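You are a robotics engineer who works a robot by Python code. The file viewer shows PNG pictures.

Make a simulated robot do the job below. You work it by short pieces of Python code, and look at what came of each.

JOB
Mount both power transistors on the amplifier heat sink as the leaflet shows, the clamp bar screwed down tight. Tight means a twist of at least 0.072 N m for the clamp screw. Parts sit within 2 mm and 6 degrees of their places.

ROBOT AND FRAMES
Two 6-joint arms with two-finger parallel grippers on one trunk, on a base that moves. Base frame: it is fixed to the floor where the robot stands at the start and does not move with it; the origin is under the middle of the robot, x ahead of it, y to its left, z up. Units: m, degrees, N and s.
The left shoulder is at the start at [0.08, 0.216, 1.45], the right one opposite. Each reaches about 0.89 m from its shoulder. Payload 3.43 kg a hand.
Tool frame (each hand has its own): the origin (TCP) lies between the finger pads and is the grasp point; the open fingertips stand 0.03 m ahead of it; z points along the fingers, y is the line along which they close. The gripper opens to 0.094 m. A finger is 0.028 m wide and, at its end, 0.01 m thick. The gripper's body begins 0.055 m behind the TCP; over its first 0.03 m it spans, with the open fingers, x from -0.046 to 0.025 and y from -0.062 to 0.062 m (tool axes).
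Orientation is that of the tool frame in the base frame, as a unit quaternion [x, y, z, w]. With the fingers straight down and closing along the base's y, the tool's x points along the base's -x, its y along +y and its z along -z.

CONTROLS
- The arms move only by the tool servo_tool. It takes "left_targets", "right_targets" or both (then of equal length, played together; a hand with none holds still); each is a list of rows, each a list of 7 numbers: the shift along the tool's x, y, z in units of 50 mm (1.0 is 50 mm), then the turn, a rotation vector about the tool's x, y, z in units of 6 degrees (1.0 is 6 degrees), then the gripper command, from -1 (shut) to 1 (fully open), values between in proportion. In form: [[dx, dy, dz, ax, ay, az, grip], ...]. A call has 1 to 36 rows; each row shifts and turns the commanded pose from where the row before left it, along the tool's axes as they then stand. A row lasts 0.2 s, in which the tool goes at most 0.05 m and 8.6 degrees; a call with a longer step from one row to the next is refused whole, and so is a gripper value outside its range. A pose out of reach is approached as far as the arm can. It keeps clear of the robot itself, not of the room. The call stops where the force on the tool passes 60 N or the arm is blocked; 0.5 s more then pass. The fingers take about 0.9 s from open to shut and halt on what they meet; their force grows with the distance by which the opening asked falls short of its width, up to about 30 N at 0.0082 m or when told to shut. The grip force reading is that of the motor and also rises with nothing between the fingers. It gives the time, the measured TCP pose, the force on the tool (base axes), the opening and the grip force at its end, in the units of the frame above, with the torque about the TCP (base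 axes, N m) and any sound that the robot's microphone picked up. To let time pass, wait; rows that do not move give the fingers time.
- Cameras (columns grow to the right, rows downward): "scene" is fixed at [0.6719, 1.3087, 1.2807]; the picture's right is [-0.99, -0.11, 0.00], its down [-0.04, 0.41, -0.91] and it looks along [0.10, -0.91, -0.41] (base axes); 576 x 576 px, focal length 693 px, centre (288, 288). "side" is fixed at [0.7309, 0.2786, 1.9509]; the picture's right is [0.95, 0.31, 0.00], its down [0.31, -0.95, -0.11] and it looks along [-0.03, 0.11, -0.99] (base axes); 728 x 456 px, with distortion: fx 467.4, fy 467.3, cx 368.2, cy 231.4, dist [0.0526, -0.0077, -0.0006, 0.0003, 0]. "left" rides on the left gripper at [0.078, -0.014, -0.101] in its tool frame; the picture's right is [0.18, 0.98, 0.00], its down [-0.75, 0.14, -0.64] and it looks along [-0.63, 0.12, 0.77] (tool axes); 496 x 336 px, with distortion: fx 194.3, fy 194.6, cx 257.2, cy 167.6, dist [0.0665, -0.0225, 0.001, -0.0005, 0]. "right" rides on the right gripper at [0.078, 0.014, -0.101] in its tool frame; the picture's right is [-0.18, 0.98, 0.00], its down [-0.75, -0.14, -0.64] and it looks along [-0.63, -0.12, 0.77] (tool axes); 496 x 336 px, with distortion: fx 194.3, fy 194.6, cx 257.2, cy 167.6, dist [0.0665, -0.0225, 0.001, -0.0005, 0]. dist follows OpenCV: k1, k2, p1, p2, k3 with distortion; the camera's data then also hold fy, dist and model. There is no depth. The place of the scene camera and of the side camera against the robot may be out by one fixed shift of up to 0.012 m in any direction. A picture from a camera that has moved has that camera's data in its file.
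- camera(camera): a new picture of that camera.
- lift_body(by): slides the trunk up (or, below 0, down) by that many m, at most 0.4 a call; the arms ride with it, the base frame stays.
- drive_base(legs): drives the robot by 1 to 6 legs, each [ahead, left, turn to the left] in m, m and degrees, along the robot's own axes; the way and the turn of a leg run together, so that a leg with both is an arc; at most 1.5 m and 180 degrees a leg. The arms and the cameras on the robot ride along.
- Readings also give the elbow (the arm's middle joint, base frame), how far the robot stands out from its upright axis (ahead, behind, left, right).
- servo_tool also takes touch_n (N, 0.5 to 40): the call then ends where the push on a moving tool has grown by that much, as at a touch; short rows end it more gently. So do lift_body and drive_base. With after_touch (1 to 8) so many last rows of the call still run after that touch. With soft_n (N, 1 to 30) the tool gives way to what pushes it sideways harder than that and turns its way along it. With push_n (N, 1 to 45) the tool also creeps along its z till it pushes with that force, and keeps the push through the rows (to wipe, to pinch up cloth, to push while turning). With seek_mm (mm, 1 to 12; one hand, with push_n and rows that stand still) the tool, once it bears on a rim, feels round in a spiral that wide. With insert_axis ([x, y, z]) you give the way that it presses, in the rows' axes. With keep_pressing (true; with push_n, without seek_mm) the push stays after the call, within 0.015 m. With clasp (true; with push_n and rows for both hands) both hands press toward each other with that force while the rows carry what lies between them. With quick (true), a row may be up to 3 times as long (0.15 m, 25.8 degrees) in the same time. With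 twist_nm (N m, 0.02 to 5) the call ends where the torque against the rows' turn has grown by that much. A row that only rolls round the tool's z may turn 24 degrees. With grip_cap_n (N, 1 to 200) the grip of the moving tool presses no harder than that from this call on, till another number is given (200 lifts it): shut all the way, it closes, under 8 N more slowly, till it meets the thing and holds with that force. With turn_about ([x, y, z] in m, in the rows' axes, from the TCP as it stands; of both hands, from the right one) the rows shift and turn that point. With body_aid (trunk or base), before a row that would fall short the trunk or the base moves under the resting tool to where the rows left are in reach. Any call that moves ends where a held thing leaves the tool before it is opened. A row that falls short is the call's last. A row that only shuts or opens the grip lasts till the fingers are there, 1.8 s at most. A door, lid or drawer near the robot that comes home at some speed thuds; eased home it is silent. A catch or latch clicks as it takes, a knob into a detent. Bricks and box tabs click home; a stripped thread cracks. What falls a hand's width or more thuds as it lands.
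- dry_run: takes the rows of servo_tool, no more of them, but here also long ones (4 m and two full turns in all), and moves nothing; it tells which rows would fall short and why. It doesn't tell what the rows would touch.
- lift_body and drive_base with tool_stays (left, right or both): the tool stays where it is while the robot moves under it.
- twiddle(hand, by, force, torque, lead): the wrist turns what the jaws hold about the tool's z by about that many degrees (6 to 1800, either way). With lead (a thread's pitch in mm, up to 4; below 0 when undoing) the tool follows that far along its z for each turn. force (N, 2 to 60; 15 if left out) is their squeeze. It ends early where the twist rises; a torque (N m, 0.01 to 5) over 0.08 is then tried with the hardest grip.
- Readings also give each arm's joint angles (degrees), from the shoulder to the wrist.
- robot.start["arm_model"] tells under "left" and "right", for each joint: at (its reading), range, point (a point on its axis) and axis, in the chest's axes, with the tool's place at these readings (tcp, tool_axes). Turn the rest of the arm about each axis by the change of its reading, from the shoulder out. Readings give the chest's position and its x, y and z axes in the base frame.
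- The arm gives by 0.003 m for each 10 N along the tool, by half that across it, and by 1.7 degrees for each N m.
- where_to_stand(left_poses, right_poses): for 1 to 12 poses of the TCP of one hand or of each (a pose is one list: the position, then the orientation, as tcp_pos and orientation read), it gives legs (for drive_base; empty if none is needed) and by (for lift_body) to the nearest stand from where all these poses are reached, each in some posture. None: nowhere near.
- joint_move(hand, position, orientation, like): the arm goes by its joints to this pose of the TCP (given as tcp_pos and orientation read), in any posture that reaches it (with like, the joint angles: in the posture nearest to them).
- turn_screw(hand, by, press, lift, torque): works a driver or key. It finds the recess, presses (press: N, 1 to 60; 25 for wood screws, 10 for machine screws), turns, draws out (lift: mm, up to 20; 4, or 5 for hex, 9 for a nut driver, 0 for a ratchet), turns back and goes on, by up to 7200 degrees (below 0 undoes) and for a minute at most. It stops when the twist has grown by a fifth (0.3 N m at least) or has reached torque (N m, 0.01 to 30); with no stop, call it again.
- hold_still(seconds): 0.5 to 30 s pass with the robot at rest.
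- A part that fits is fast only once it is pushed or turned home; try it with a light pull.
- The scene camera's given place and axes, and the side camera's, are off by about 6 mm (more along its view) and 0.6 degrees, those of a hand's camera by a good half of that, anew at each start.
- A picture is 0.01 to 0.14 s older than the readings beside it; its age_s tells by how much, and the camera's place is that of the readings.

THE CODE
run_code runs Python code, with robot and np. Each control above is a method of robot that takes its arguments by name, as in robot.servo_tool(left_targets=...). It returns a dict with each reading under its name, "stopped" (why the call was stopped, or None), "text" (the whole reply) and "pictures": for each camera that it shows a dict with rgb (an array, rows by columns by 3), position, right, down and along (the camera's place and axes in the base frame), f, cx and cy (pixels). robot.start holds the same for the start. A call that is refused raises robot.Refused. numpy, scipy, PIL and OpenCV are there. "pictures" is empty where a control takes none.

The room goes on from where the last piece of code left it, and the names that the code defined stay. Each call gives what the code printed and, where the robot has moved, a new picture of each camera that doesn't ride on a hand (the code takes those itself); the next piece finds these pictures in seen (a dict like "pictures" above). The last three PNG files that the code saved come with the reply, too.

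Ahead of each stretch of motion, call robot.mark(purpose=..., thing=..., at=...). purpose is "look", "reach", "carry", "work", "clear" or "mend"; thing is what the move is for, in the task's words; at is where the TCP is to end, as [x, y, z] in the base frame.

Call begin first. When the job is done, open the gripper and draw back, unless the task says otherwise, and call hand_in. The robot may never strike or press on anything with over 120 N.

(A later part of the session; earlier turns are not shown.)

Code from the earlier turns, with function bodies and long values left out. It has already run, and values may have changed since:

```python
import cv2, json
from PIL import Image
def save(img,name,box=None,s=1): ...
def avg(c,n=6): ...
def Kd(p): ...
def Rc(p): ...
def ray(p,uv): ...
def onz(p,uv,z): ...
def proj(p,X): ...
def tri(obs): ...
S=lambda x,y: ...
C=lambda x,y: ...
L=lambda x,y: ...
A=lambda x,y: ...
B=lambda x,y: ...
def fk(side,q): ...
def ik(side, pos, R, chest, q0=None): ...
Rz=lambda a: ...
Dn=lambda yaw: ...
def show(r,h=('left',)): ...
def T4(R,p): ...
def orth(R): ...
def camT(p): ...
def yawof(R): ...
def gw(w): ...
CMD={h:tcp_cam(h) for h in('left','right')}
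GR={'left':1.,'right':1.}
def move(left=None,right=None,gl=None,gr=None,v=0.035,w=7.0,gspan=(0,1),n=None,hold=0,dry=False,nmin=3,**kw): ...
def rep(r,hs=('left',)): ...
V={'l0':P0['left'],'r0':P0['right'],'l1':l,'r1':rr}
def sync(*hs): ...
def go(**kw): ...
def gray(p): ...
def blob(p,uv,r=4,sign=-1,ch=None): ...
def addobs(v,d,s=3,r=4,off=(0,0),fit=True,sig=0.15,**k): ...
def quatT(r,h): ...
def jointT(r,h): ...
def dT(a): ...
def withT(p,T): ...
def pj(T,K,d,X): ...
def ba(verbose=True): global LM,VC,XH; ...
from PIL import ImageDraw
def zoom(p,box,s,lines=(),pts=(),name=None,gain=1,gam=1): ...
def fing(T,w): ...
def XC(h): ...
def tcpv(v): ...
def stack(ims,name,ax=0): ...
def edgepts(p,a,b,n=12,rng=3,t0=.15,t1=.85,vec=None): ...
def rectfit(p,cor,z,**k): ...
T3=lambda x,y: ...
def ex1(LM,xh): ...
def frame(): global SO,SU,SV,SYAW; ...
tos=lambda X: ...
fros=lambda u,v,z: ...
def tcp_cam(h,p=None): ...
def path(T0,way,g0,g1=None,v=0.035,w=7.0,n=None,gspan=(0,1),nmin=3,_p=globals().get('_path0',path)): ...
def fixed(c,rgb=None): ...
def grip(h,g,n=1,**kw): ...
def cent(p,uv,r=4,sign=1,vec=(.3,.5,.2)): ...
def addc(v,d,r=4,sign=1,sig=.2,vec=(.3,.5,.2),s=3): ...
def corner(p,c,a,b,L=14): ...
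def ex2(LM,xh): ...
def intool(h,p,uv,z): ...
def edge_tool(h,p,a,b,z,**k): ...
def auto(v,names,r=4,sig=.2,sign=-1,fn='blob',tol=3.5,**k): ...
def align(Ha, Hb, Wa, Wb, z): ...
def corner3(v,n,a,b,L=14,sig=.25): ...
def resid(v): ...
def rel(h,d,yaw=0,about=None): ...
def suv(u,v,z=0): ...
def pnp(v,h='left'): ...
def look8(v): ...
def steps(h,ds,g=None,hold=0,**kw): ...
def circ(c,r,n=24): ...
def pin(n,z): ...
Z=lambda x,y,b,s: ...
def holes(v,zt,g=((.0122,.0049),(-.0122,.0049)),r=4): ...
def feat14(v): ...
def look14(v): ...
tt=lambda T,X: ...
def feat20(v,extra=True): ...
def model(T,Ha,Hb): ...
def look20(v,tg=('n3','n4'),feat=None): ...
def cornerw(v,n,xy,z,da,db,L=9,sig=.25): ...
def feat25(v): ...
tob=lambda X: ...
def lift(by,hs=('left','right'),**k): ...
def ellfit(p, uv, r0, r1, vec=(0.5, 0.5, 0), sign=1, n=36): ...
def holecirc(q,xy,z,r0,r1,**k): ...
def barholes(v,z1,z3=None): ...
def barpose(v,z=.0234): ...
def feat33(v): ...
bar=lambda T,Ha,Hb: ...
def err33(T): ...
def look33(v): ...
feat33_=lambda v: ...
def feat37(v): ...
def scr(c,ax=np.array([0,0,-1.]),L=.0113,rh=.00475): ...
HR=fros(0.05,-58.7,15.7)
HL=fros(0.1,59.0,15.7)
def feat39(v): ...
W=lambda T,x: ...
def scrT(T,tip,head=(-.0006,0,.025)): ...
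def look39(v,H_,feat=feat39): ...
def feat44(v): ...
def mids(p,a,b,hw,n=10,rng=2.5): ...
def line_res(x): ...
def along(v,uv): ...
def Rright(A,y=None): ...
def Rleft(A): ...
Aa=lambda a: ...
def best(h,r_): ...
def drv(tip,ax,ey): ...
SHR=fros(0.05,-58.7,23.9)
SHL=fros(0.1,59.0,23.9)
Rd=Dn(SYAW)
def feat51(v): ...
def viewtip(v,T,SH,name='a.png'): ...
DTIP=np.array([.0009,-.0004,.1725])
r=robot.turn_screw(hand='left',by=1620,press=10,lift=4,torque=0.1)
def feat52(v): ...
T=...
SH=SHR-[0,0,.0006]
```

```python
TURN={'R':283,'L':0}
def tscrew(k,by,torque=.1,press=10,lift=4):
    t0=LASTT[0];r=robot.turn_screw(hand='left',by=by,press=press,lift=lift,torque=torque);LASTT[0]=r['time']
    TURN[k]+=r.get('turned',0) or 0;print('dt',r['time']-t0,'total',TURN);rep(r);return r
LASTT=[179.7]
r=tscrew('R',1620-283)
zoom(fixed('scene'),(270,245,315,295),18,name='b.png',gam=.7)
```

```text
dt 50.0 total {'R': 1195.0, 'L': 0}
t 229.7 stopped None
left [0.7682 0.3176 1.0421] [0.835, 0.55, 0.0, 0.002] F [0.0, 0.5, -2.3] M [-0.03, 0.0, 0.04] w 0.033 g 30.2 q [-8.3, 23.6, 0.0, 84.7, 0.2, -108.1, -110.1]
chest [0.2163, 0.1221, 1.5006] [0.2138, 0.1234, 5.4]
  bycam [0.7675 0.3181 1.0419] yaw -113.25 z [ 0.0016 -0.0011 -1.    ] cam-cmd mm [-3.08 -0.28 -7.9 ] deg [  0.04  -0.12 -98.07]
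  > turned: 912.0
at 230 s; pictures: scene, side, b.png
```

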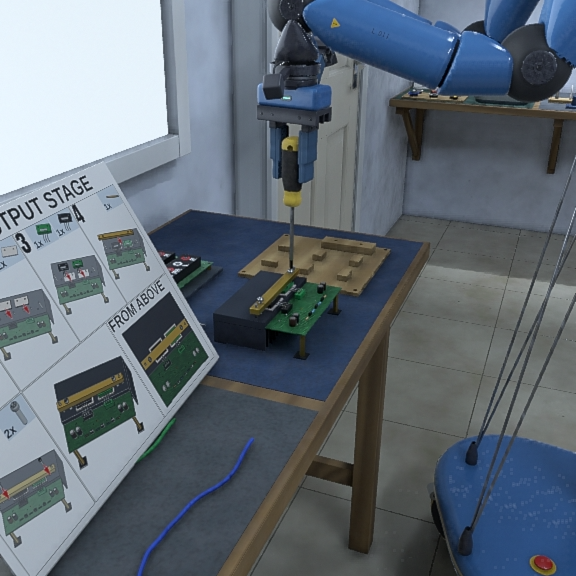

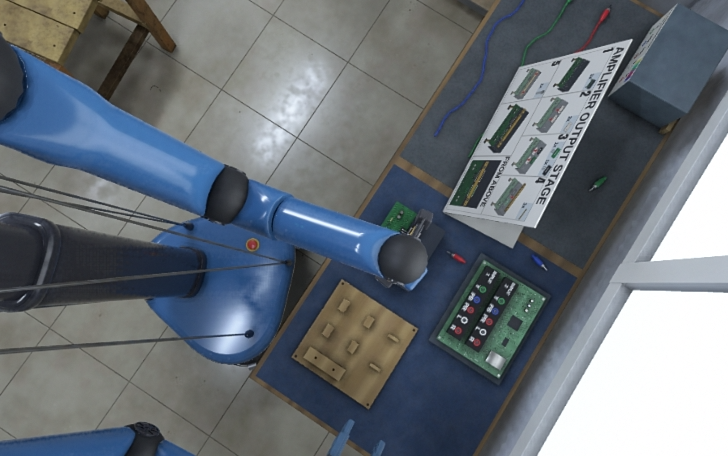

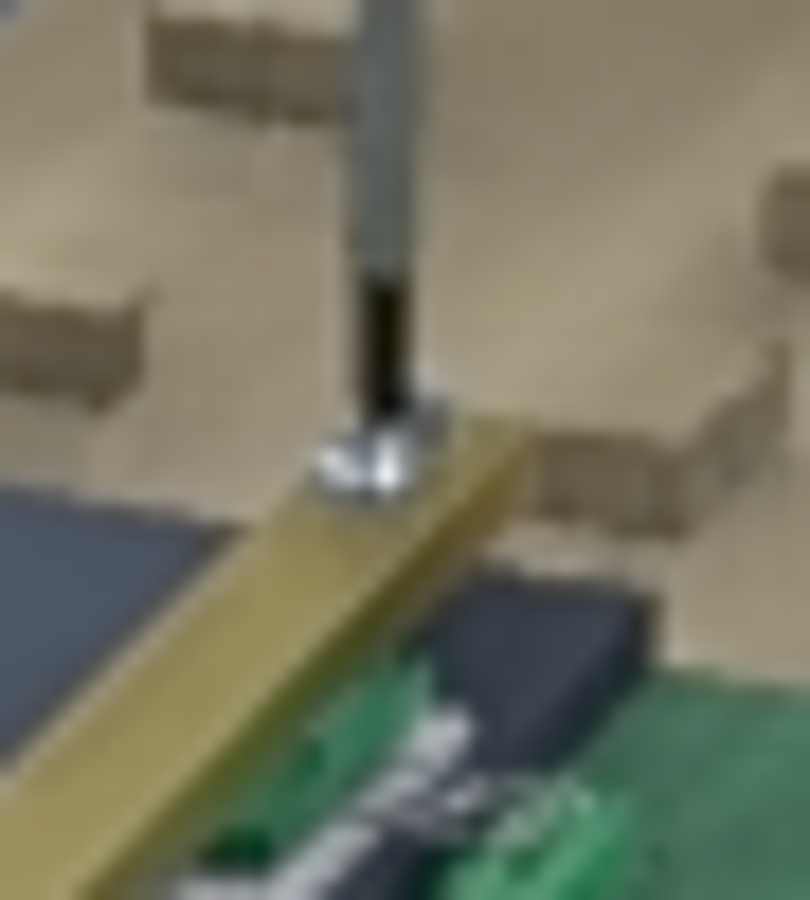

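```python
V['l53']=avg('left',8);sc_=fixed('scene')
SH=SHR-[0,0,.00266]
c=proj(sc_,SHR)[0].astype(int);bx=(c[0]-10,c[1]-10,c[0]+10,c[1]+14);print(c)
ln=[circ(SH,.003),circ(SH-[0,0,.0037],.00475),circ(HR,.0027)]
q=dict(sc_);q['rgb']=V['sc39']['rgb']
cl=proj(sc_,SHL)[0].astype(int);b2=(cl[0]-10,cl[1]-10,cl[0]+10,cl[1]+14)
stack([zoom(sc_,bx,20,ln,gam=.8),zoom(sc_,bx,20,gam=.8),zoom(q,bx,20,ln,gam=.8),zoom(sc_,b2,20,[circ(SHL,.003),circ(SHL-[0,0,.0037],.00475),circ(HL,.0027)],gam=.8)],'a.png',1)
```

```text
[289 267]
at 230 s; pictures: a.png
```

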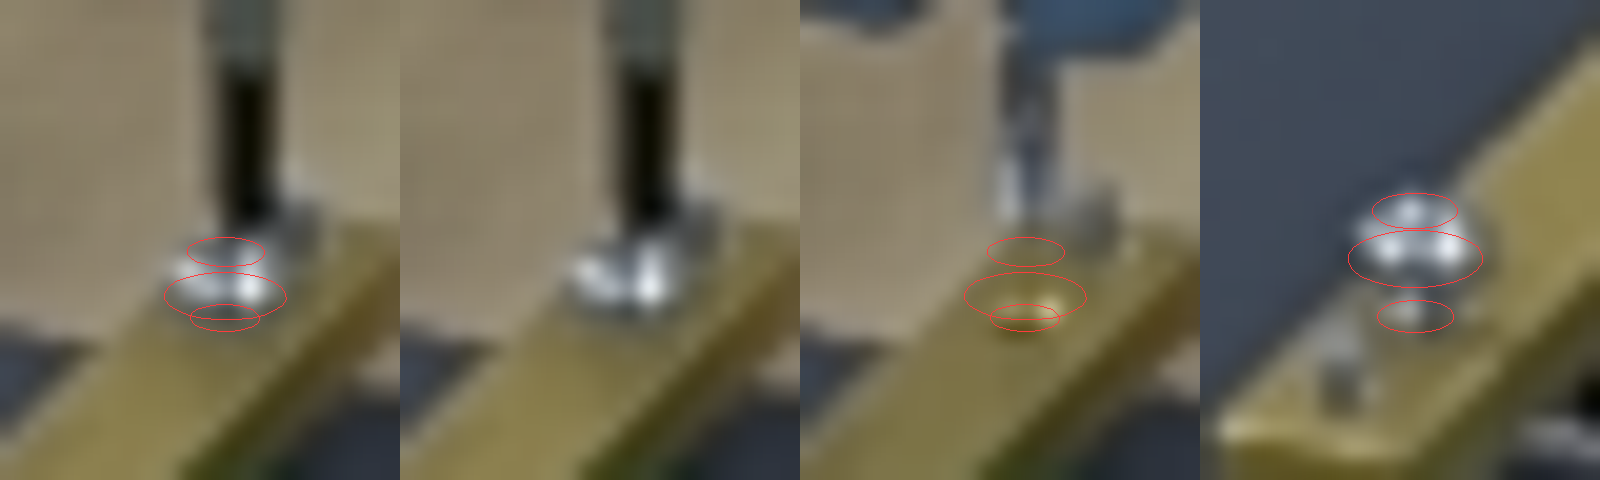

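```python
r=tscrew('R',600)
sc_=fixed('scene');SH=SHR-[0,0,TURN['R']/360*.0008]
ln=[circ(SH,.003),circ(SH-[0,0,.0037],.00475)]
stack([zoom(sc_,bx,20,ln,gam=.8),zoom(sc_,bx,20,gam=.8),zoom(sc_,b2,20,[circ(SHL,.003),circ(SHL-[0,0,.0037],.00475),circ(HL,.0027)],gam=.8)],'a.png',1)
```

```text
dt 35.10000000000002 total {'R': 1794.0, 'L': 0}
t 264.8 stopped None
left [0.7695 0.3186 1.0367] [-0.3, 0.954, 0.0, 0.006] F [1.0, -0.7, -1.1] M [0.06, -0.11, 0.02] w 0.033 g 30.4 q [-8.5, 23.3, 0.0, 84.2, -0.3, -106.9, 38.0]
chest [0.216, 0.1221, 1.5006] [0.2138, 0.1235, 5.4]
  bycam [0.7685 0.3176 1.0366] yaw 34.94 z [ 0.0106  0.0047 -0.9999] cam-cmd mm [ -2.08  -0.7  -13.2 ] deg [-0.02 -0.69 50.13]
  > turned: 599.0
at 265 s; pictures: scene, side, a.png
```

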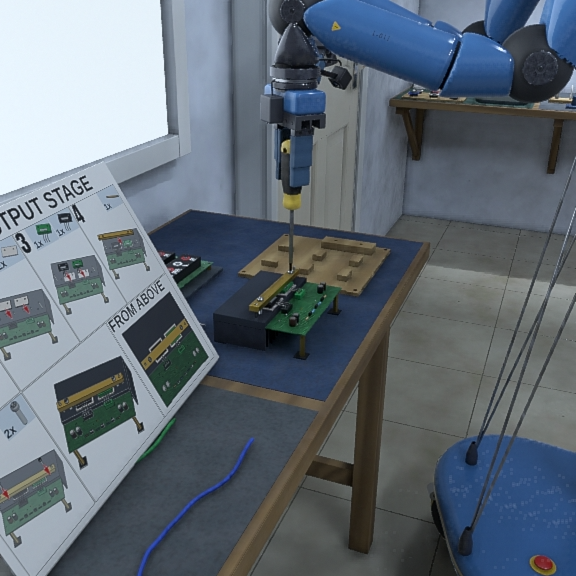

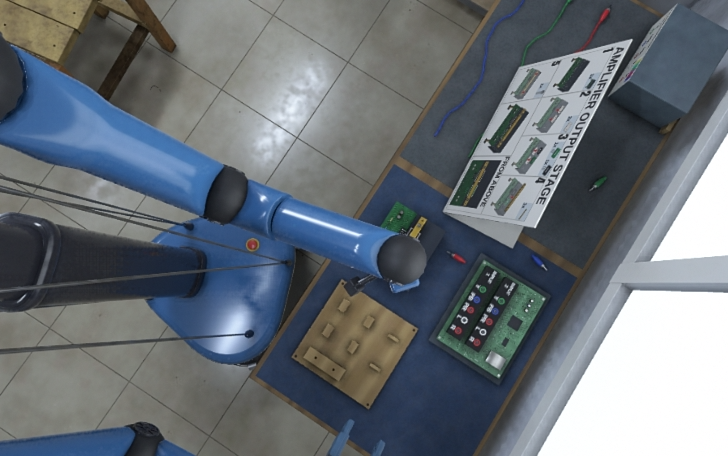

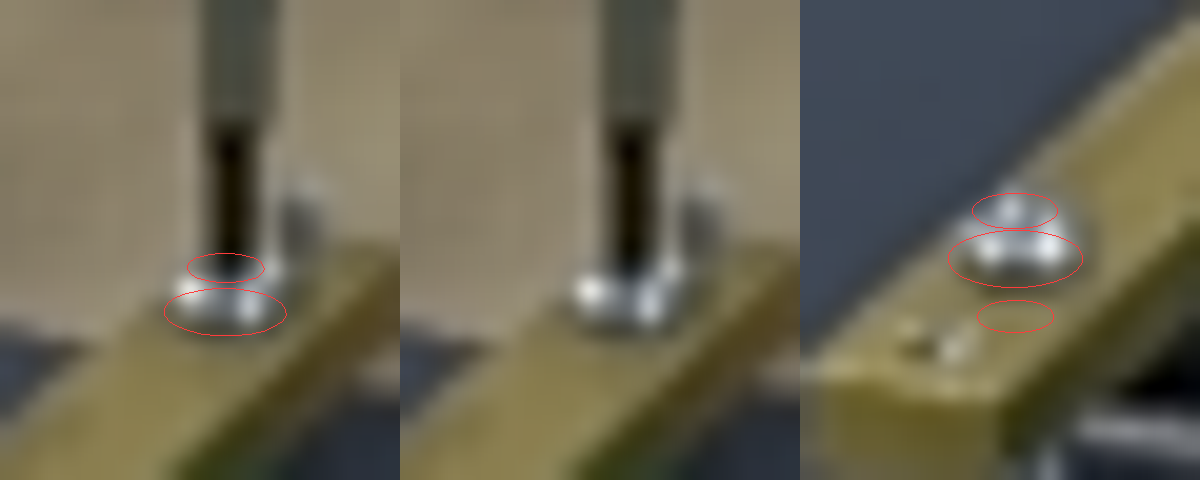

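```python
import inspect
print(TURN, CMD, GR)
p=fixed('scene')
im=zoom(p,(235,245,315,335),10,name='s1.png')
```

```text
{'R': 1794.0, 'L': 0} {'left': array([[-0.9651,  0.2619,  0.    ,  0.7706],
       [ 0.2619,  0.9651,  0.    ,  0.3183],
       [ 0.    ,  0.    , -1.    ,  1.0498],
       [ 0.    ,  0.    ,  0.    ,  1.    ]]), 'right': array([[-0.1852, -0.9651,  0.1852,  0.7948],
       [-0.6824,  0.2619,  0.6824, -0.0011],
       [-0.7071,  0.    , -0.7071,  1.1131],
       [ 0.    ,  0.    ,  0.    ,  1.    ]])} {'left': -1.0, 'right': 0.1063829787234043}
at 265 s; pictures: s1.png
```

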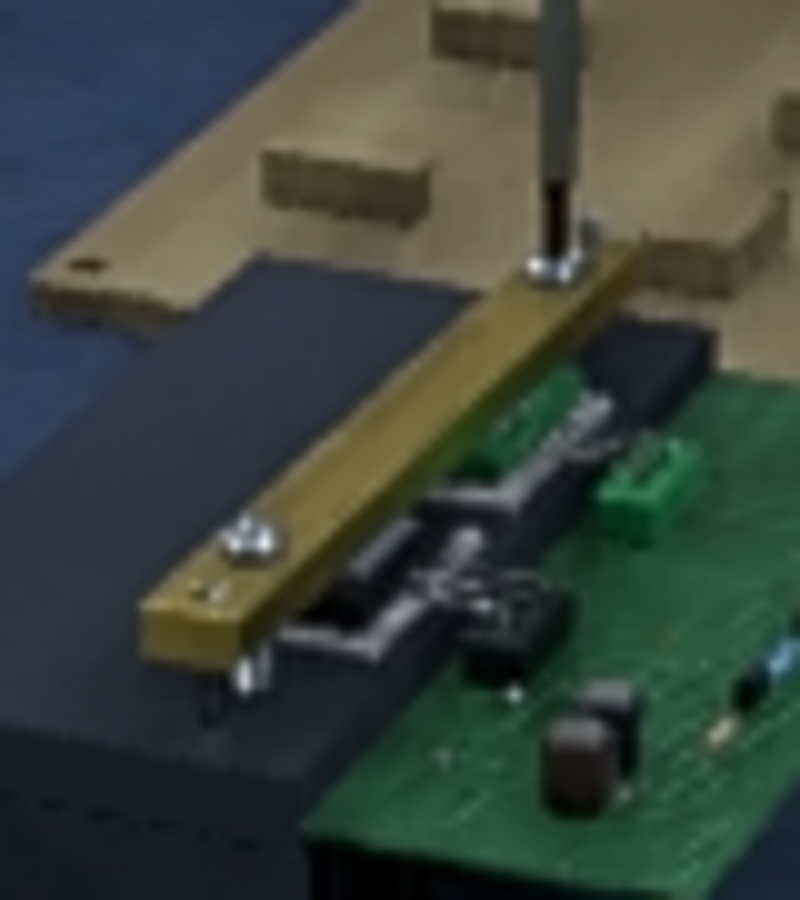

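```python
r=robot.hold_still(seconds=0.5)
print(r['text'])
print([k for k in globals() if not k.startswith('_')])
```

```text
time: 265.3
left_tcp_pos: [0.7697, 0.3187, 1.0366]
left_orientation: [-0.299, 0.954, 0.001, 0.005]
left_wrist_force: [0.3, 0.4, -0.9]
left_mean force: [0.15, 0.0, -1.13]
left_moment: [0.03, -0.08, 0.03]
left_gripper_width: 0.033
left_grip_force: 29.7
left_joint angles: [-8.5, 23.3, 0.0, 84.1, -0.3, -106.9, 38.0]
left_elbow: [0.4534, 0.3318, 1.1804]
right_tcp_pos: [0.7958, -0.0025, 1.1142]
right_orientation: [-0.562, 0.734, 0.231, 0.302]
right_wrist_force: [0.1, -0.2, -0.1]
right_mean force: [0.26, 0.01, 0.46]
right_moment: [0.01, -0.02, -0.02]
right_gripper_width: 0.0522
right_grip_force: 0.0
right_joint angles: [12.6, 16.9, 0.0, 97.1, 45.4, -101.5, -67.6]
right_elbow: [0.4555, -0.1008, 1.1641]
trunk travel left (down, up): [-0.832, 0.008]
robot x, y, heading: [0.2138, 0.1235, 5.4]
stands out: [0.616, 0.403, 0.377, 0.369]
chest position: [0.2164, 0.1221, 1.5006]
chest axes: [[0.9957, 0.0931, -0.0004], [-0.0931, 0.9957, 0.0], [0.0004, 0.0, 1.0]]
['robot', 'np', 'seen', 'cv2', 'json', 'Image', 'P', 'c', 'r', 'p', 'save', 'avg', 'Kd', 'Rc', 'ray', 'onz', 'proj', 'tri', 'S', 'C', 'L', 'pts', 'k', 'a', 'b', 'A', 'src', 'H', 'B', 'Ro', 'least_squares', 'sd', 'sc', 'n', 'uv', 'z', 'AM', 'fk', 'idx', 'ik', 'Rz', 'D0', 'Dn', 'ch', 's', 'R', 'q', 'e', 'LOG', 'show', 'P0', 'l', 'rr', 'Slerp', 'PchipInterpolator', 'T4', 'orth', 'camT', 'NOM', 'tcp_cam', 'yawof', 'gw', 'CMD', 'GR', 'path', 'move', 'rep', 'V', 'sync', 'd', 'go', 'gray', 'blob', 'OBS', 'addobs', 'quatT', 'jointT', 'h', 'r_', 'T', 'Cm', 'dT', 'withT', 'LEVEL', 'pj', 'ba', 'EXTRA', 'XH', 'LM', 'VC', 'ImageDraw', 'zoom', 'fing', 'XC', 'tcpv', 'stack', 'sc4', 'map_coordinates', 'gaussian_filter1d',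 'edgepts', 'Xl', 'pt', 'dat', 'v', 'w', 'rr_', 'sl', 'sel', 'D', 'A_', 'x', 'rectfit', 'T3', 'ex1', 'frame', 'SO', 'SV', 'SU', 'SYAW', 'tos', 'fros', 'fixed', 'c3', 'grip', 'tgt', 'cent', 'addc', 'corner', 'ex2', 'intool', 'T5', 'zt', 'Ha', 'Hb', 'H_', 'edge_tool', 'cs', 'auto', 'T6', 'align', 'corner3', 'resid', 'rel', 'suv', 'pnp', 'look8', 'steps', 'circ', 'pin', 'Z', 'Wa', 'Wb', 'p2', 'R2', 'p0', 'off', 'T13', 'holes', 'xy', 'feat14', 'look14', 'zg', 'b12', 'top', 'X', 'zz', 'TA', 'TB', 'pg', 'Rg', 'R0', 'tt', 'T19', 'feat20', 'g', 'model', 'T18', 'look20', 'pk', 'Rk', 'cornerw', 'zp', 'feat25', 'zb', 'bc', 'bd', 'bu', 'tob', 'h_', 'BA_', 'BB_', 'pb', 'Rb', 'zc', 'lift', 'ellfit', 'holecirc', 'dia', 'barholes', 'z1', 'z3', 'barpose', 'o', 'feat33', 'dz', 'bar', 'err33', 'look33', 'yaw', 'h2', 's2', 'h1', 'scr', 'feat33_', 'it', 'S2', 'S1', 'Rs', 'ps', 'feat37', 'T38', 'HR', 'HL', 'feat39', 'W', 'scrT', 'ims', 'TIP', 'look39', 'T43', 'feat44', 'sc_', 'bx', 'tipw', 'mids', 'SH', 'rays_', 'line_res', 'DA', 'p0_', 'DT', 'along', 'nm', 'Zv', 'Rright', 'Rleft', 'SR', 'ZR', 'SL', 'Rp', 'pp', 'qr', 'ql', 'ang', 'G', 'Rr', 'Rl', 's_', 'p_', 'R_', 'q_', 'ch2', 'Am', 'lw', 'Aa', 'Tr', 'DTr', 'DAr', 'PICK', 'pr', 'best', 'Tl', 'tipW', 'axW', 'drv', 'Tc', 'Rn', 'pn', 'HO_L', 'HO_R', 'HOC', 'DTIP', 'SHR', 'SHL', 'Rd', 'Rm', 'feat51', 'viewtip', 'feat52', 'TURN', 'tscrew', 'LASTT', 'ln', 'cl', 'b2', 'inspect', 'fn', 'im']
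at 265 s; pictures: scene, side
```

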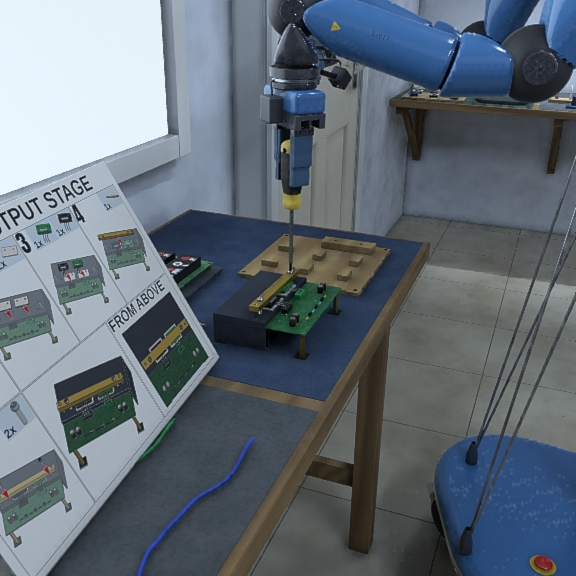

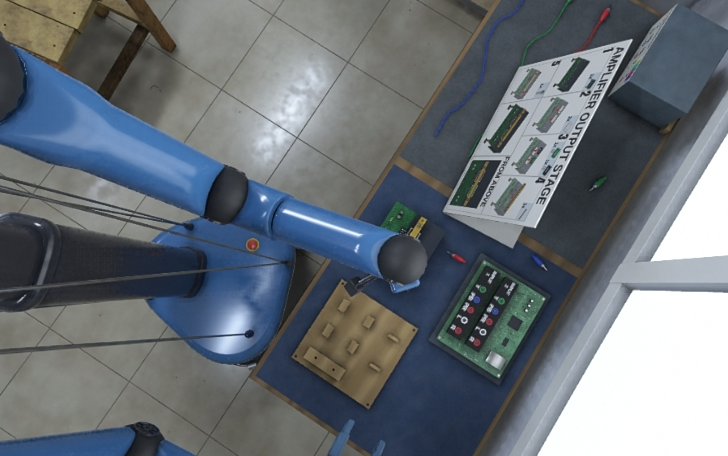

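```python
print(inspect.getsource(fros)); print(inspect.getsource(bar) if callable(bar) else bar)
print(list(V.keys())[-12:])
sc_=fixed('scene')
def barln(dl=0,dr=0,hw=7,hl=82,z=15.7):
    zf=lambda v:z+dr+(dl-dr)*(v+58.7)/117.7
    top=[fros(u,v,zf(v)) for u,v in((hw,hl),(hw,-hl),(-hw,-hl),(-hw,hl),(hw,hl))]
    return [top]
im1=zoom(sc_,(240,255,310,325),12,barln()+[circ(SHL,.003),circ(HR+[0,0,.0037],.003)],gam=.8)
im2=zoom(sc_,(240,255,310,325),12,barln(4,-.8),gam=.8)
stack([im1,im2],'a.png',1)
```

```text
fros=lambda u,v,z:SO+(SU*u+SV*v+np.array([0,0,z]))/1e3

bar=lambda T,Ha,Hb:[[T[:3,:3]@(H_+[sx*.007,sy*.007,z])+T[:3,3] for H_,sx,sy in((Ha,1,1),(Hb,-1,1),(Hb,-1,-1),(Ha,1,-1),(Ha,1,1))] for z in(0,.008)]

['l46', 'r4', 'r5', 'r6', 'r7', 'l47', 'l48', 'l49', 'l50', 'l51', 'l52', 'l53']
at 265 s; pictures: a.png
```

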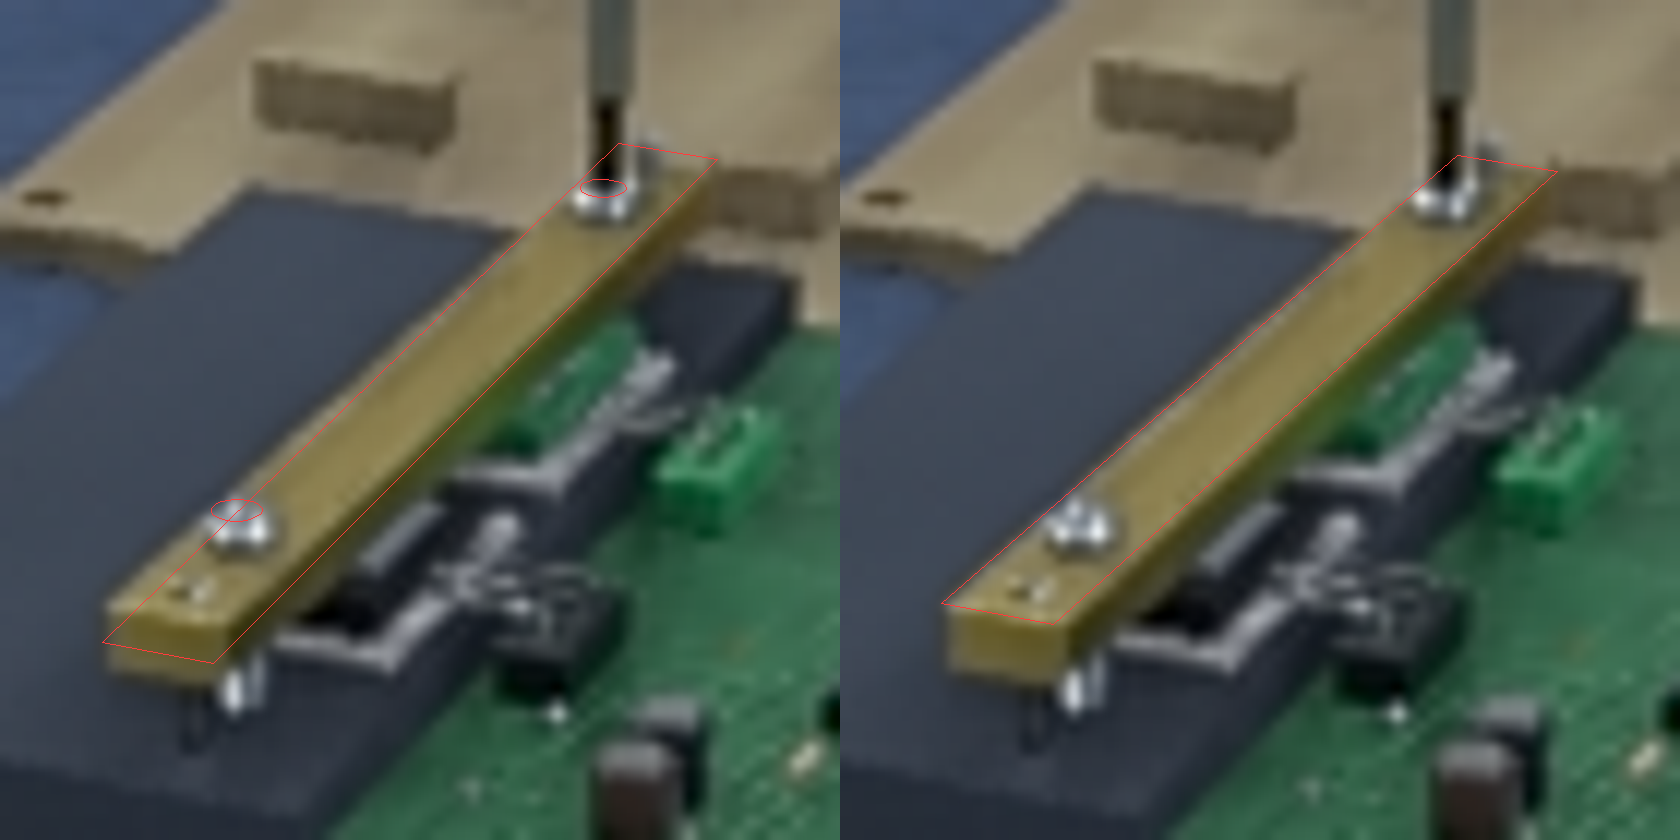

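```python
def ortho(p,z,u0=-25,u1=25,v0=-90,v1=90,s=8,gam=.8):
    vs=np.linspace(v1,v0,int((v1-v0)*s));us=np.linspace(u1,u0,int((u1-u0)*s))
    Vv,Uu=np.meshgrid(vs,us)
    X=SO+(Uu.reshape(-1,1)*SU+Vv.reshape(-1,1)*SV+np.array([0,0,z]))/1e3
    uv=proj(p,X).reshape(*Uu.shape,2).astype(np.float32)
    a=cv2.remap(np.asarray(p['rgb'],np.float32),uv[...,0],uv[...,1],cv2.INTER_CUBIC)
    im=Image.fromarray(np.clip(255*(np.clip(a,0,255)/255)**gam,0,255).astype(np.uint8));d=ImageDraw.Draw(im)
    for v in range(v0,v1+1,10):
        x=(v1-v)*s;d.line([(x,0),(x,12)],fill=(255,255,0));d.text((x+2,12),str(v),fill=(255,255,0))
    return im
print(list(VC.keys()))
ims=[ortho(VC[k],7.7) for k in('l24','l25','l32','l33') if k in VC]
stack(ims,'a.png',0)
```

```text
['l0', 'l1', 'l10', 'l12', 'l13', 'l14', 'l15', 'l16', 'l18', 'l19', 'l2', 'l20', 'l21', 'l23', 'l24', 'l25', 'l26', 'l27', 'l28', 'l3', 'l30', 'l31', 'l32', 'l33', 'l4', 'l5', 'l6', 'l7', 'l8', 'l9', 'r0', 'r1', 'r2', 'r3', 'scene', 'side', 'l34', 'l35', 'l36', 'l37', 'l38', 'l39', 'l40', 'l41', 'l42', 'l43', 'l44', 'l45', 'l51', 'l52']
at 265 s; pictures: a.png
```

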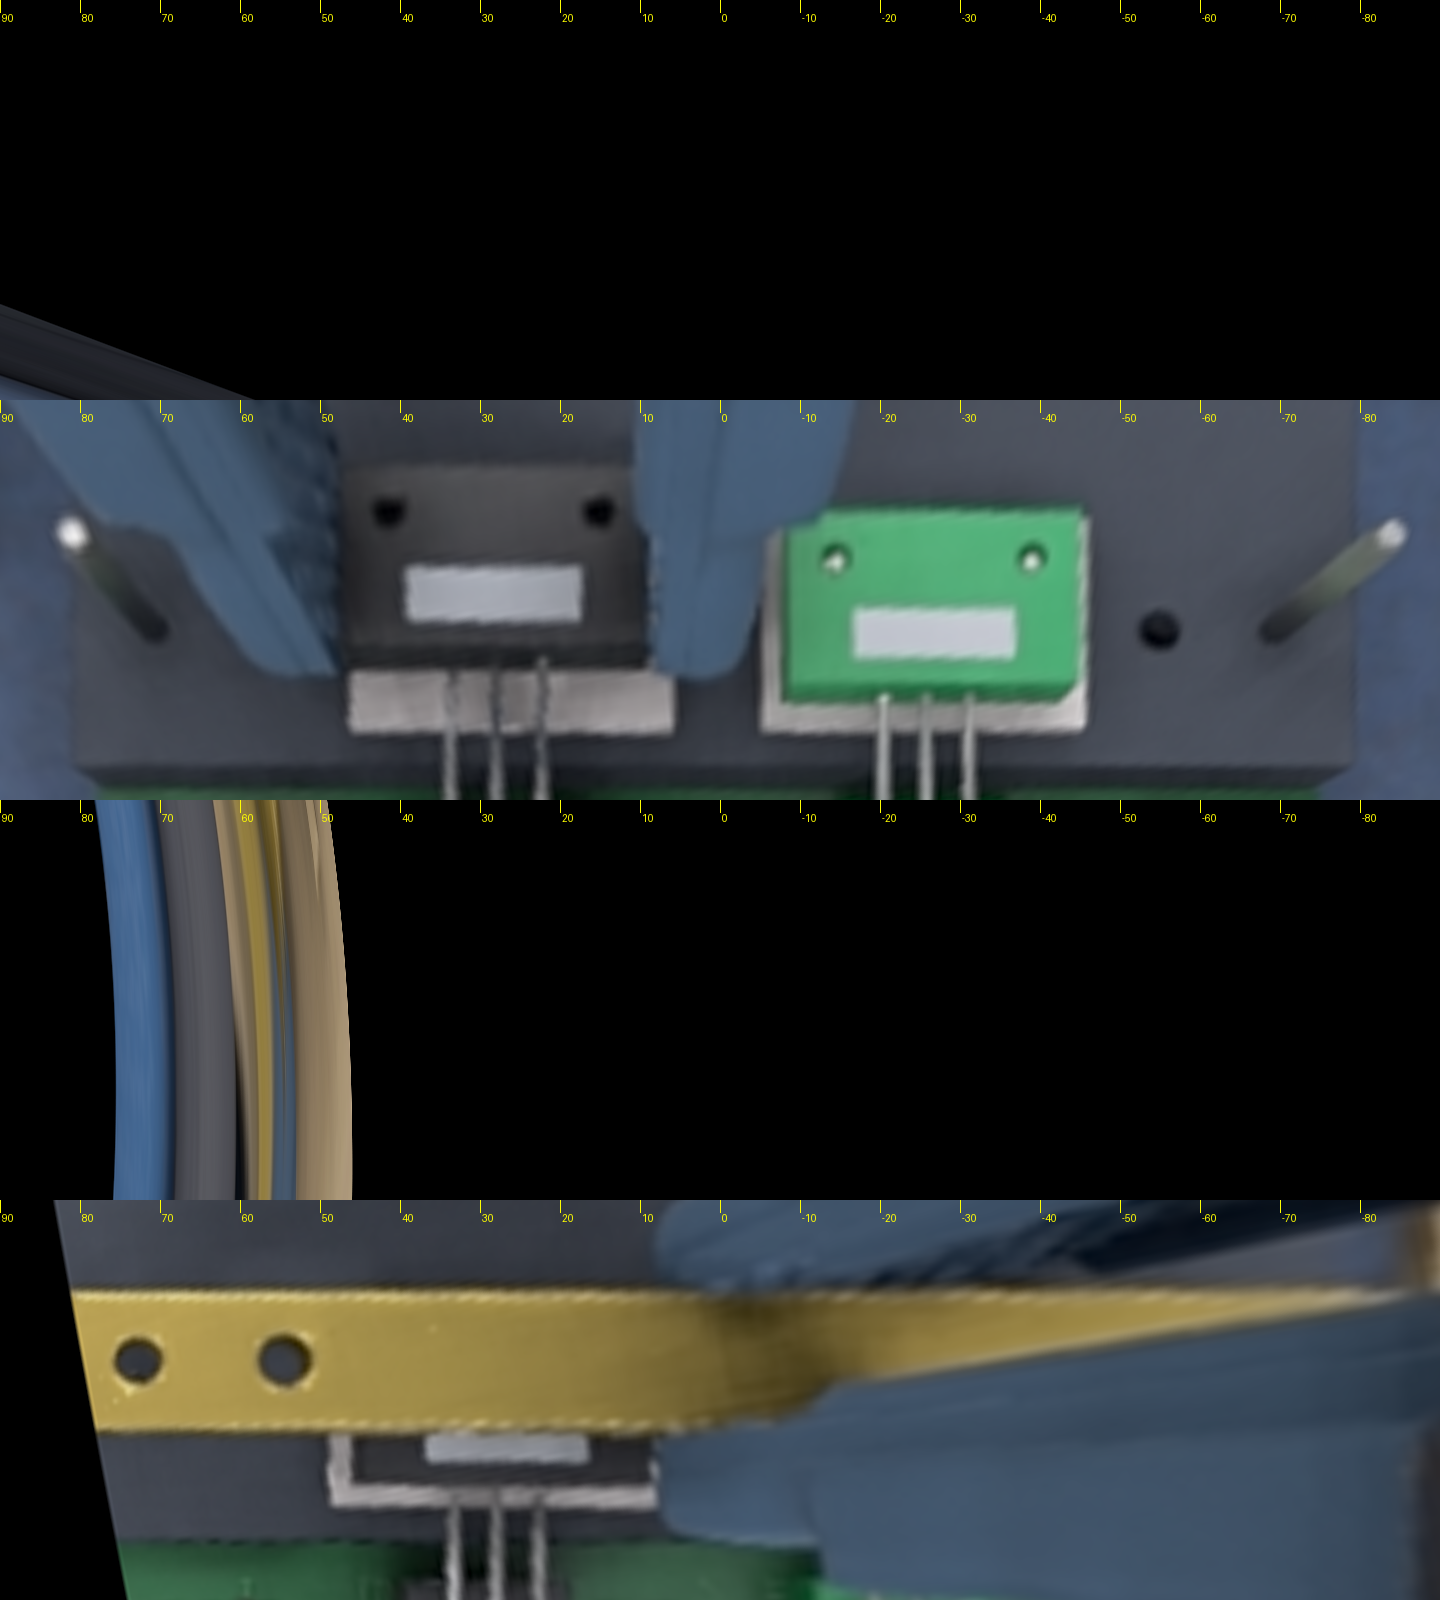

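```python
SC={'tilt':fixed('scene')}
robot.mark(purpose='mend',thing='right clamp screw (back off so the clamp bar lies flat)',at=[0.7697,0.3187,1.037])
r=tscrew('R',-260,torque=.15)
print(r['text'][:900])
SC['b1']=fixed('scene')
stack([zoom(SC['tilt'],(240,255,310,325),12,barln(),gam=.8),zoom(SC['b1'],(240,255,310,325),12,barln(),gam=.8)],'a.png',1)
```

```text
dt 55.099999999999966 total {'R': 1535.0, 'L': 0}
t 319.9 stopped None
left [0.7695 0.3172 1.0378] [-0.058, 0.998, -0.001, 0.005] F [1.5, 0.8, -0.7] M [0.01, -0.1, 0.01] w 0.033 g 30.5 q [-8.4, 23.4, 0.0, 84.3, -0.1, -107.2, 9.6]
chest [0.2168, 0.1222, 1.5006] [0.2138, 0.1235, 5.4]
  bycam [0.7685 0.3189 1.0386] yaw 6.53 z [ 0.0081 -0.0001 -1.    ] cam-cmd mm [ -2.1    0.57 -11.14] deg [-0.09 -0.46 21.71]
  > turned: -259.0
time: 319.9
left_tcp_pos: [0.7695, 0.3172, 1.0378]
left_orientation: [-0.058, 0.998, -0.001, 0.005]
left_wrist_force: [1.5, 0.8, -0.7]
left_moment: [0.01, -0.1, 0.01]
left_gripper_width: 0.033
left_grip_force: 30.5
left_joint angles: [-8.4, 23.4, 0.0, 84.3, -0.1, -107.2, 9.6]
left_elbow: [0.4528, 0.3334, 1.1837]
right_tcp_pos: [0.7962, -0.0024, 1.1141]
right_orientation: [-0.562, 0.734, 0.231, 0.302]
right_wrist_force: [1.2, 1.0, 0.1]
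right_moment: [0.0, 0.03, -0.02]
right_gripper_width: 0.0522
right_grip_force: 0.1
right_joint angles: [12.6, 16.9, 0.0, 97.1, 45.4, -101.5, -67.6]
right_elbow: [0.4555, -0.1008, 1.1641]
trunk travel left (down, up): [-0.832, 0.008]
robot x, y, heading: [0.2138, 0.1235, 5.4]
stands out: [0.615, 0.403, 0.377, 0.369]
chest position: [0.2168, 0.1222, 1.5006]
chest axes: [[0.9957, 0.0931, -0.0006], [-0.0931, 0.9957, 0.0], [0.0006, 0.0001, 1.0]]
turned: -259.0
at 320 s; pictures: scene, side, a.png
```

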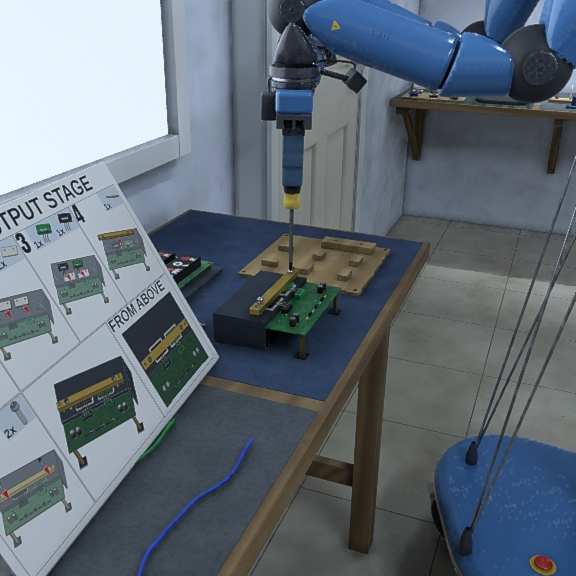

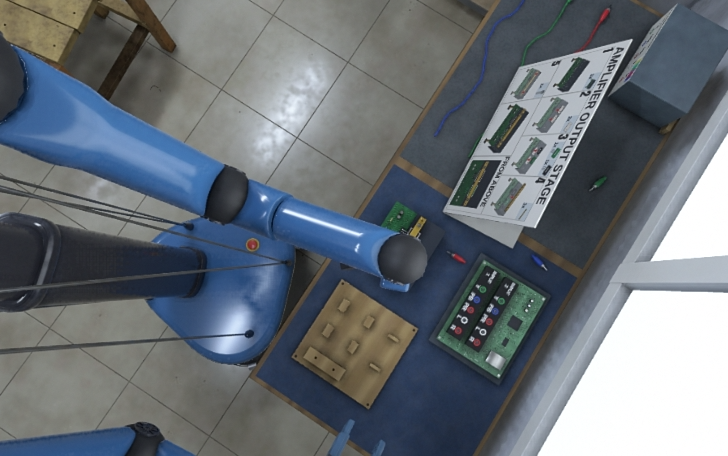

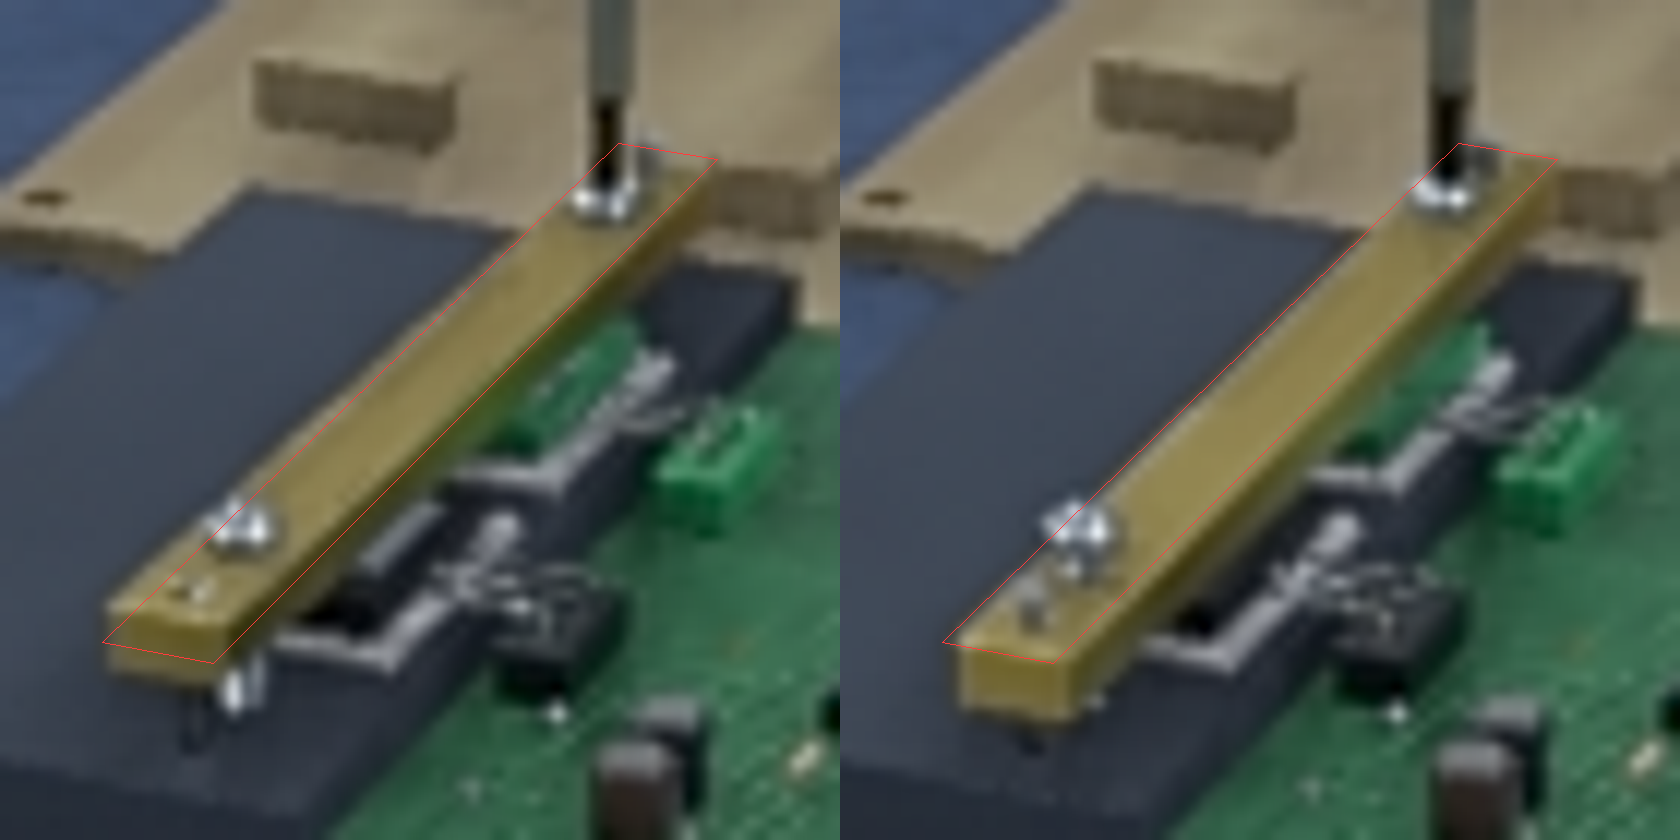

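```python
T=tcp_cam('left');print(tos(W(T,DTIP)), tos(HR), tos(SHL))
print(LM.keys())
```

```text
[ -0.7619 -58.9474  19.4604] [  0.05 -58.7   15.7 ] [ 0.1 59.  23.9]
dict_keys(['b1', 'b2', 'b3', 'b4', 'c1', 'c2', 'cu', 'gL', 'gR', 'ga', 'gb', 'h1', 'holeL', 'holeR', 'jb', 'jr', 'k1', 'k2', 'k3', 'ka', 'kb', 'n1', 'n2', 'n3', 'n4', 'p1a', 'p1b', 'p2a', 'p2b', 'pcbNL', 'pcbNR', 'q1a', 'q2a', 'qg', 'r1', 'r2', 'r3', 'r4', 'sB', 'sG', 't1', 't2', 't3', 't4', 'w2', 'w4', 'wd'])
at 320 s; pictures: none, as the robot has not moved
```

```python
CMD['left']=best('left',r)
T=CMD['left'];R0_=T[:3,:3]
tgt=SHL+[0,0,.006]-Rd@DTIP
robot.mark(purpose='reach',thing='left clamp screw (with the screwdriver)',at=[float(x) for x in tgt])
way=[(T[:3,3]+[0,0,.012],R0_),(fros(0,-30,42)-Dn(0)@DTIP,Dn(0)),(fros(0,40,41)-Dn(-12)@DTIP,Dn(-12)),(tgt+[0,0,.004],Rd),(tgt,Rd)]
r=go(left=way,v=.016,w=5,hold=1)
V['l54']=avg('left');Image.fromarray(V['l54']['rgb'].astype(np.uint8)).resize((1488,1008),Image.BICUBIC).save('b.png')
T=tcp_cam('left',V['l54']);VC['l54']=withT(V['l54'],T@XC('left'));print(tos(W(T,DTIP)))
viewtip('l54',T,SHL)
```

```text
t 322.7 stopped None
left [0.8007 0.4316 1.0497] [0.129, 0.992, 0.001, 0.002] F [-0.3, -0.1, -0.6] M [0.0, 0.01, 0.0] w 0.033 g 30.1 q [4.1, 30.1, 0.0, 75.4, -0.1, -105.2, -24.3]
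chest [0.2162, 0.1222, 1.5006] [0.2138, 0.1234, 5.4]
  bycam [0.7989 0.4322 1.0492] yaw -14.83 z [ 0.0052  0.0022 -1.    ] cam-cmd mm [-2.76  0.04  0.14] deg [ 0.13 -0.3   0.35]
  > left joints allow a turn about the tool's z of: [140.0, -190.0]
[-1.8156 58.9135 30.0392]
at 323 s; pictures: scene, side, b.png, a.png
```

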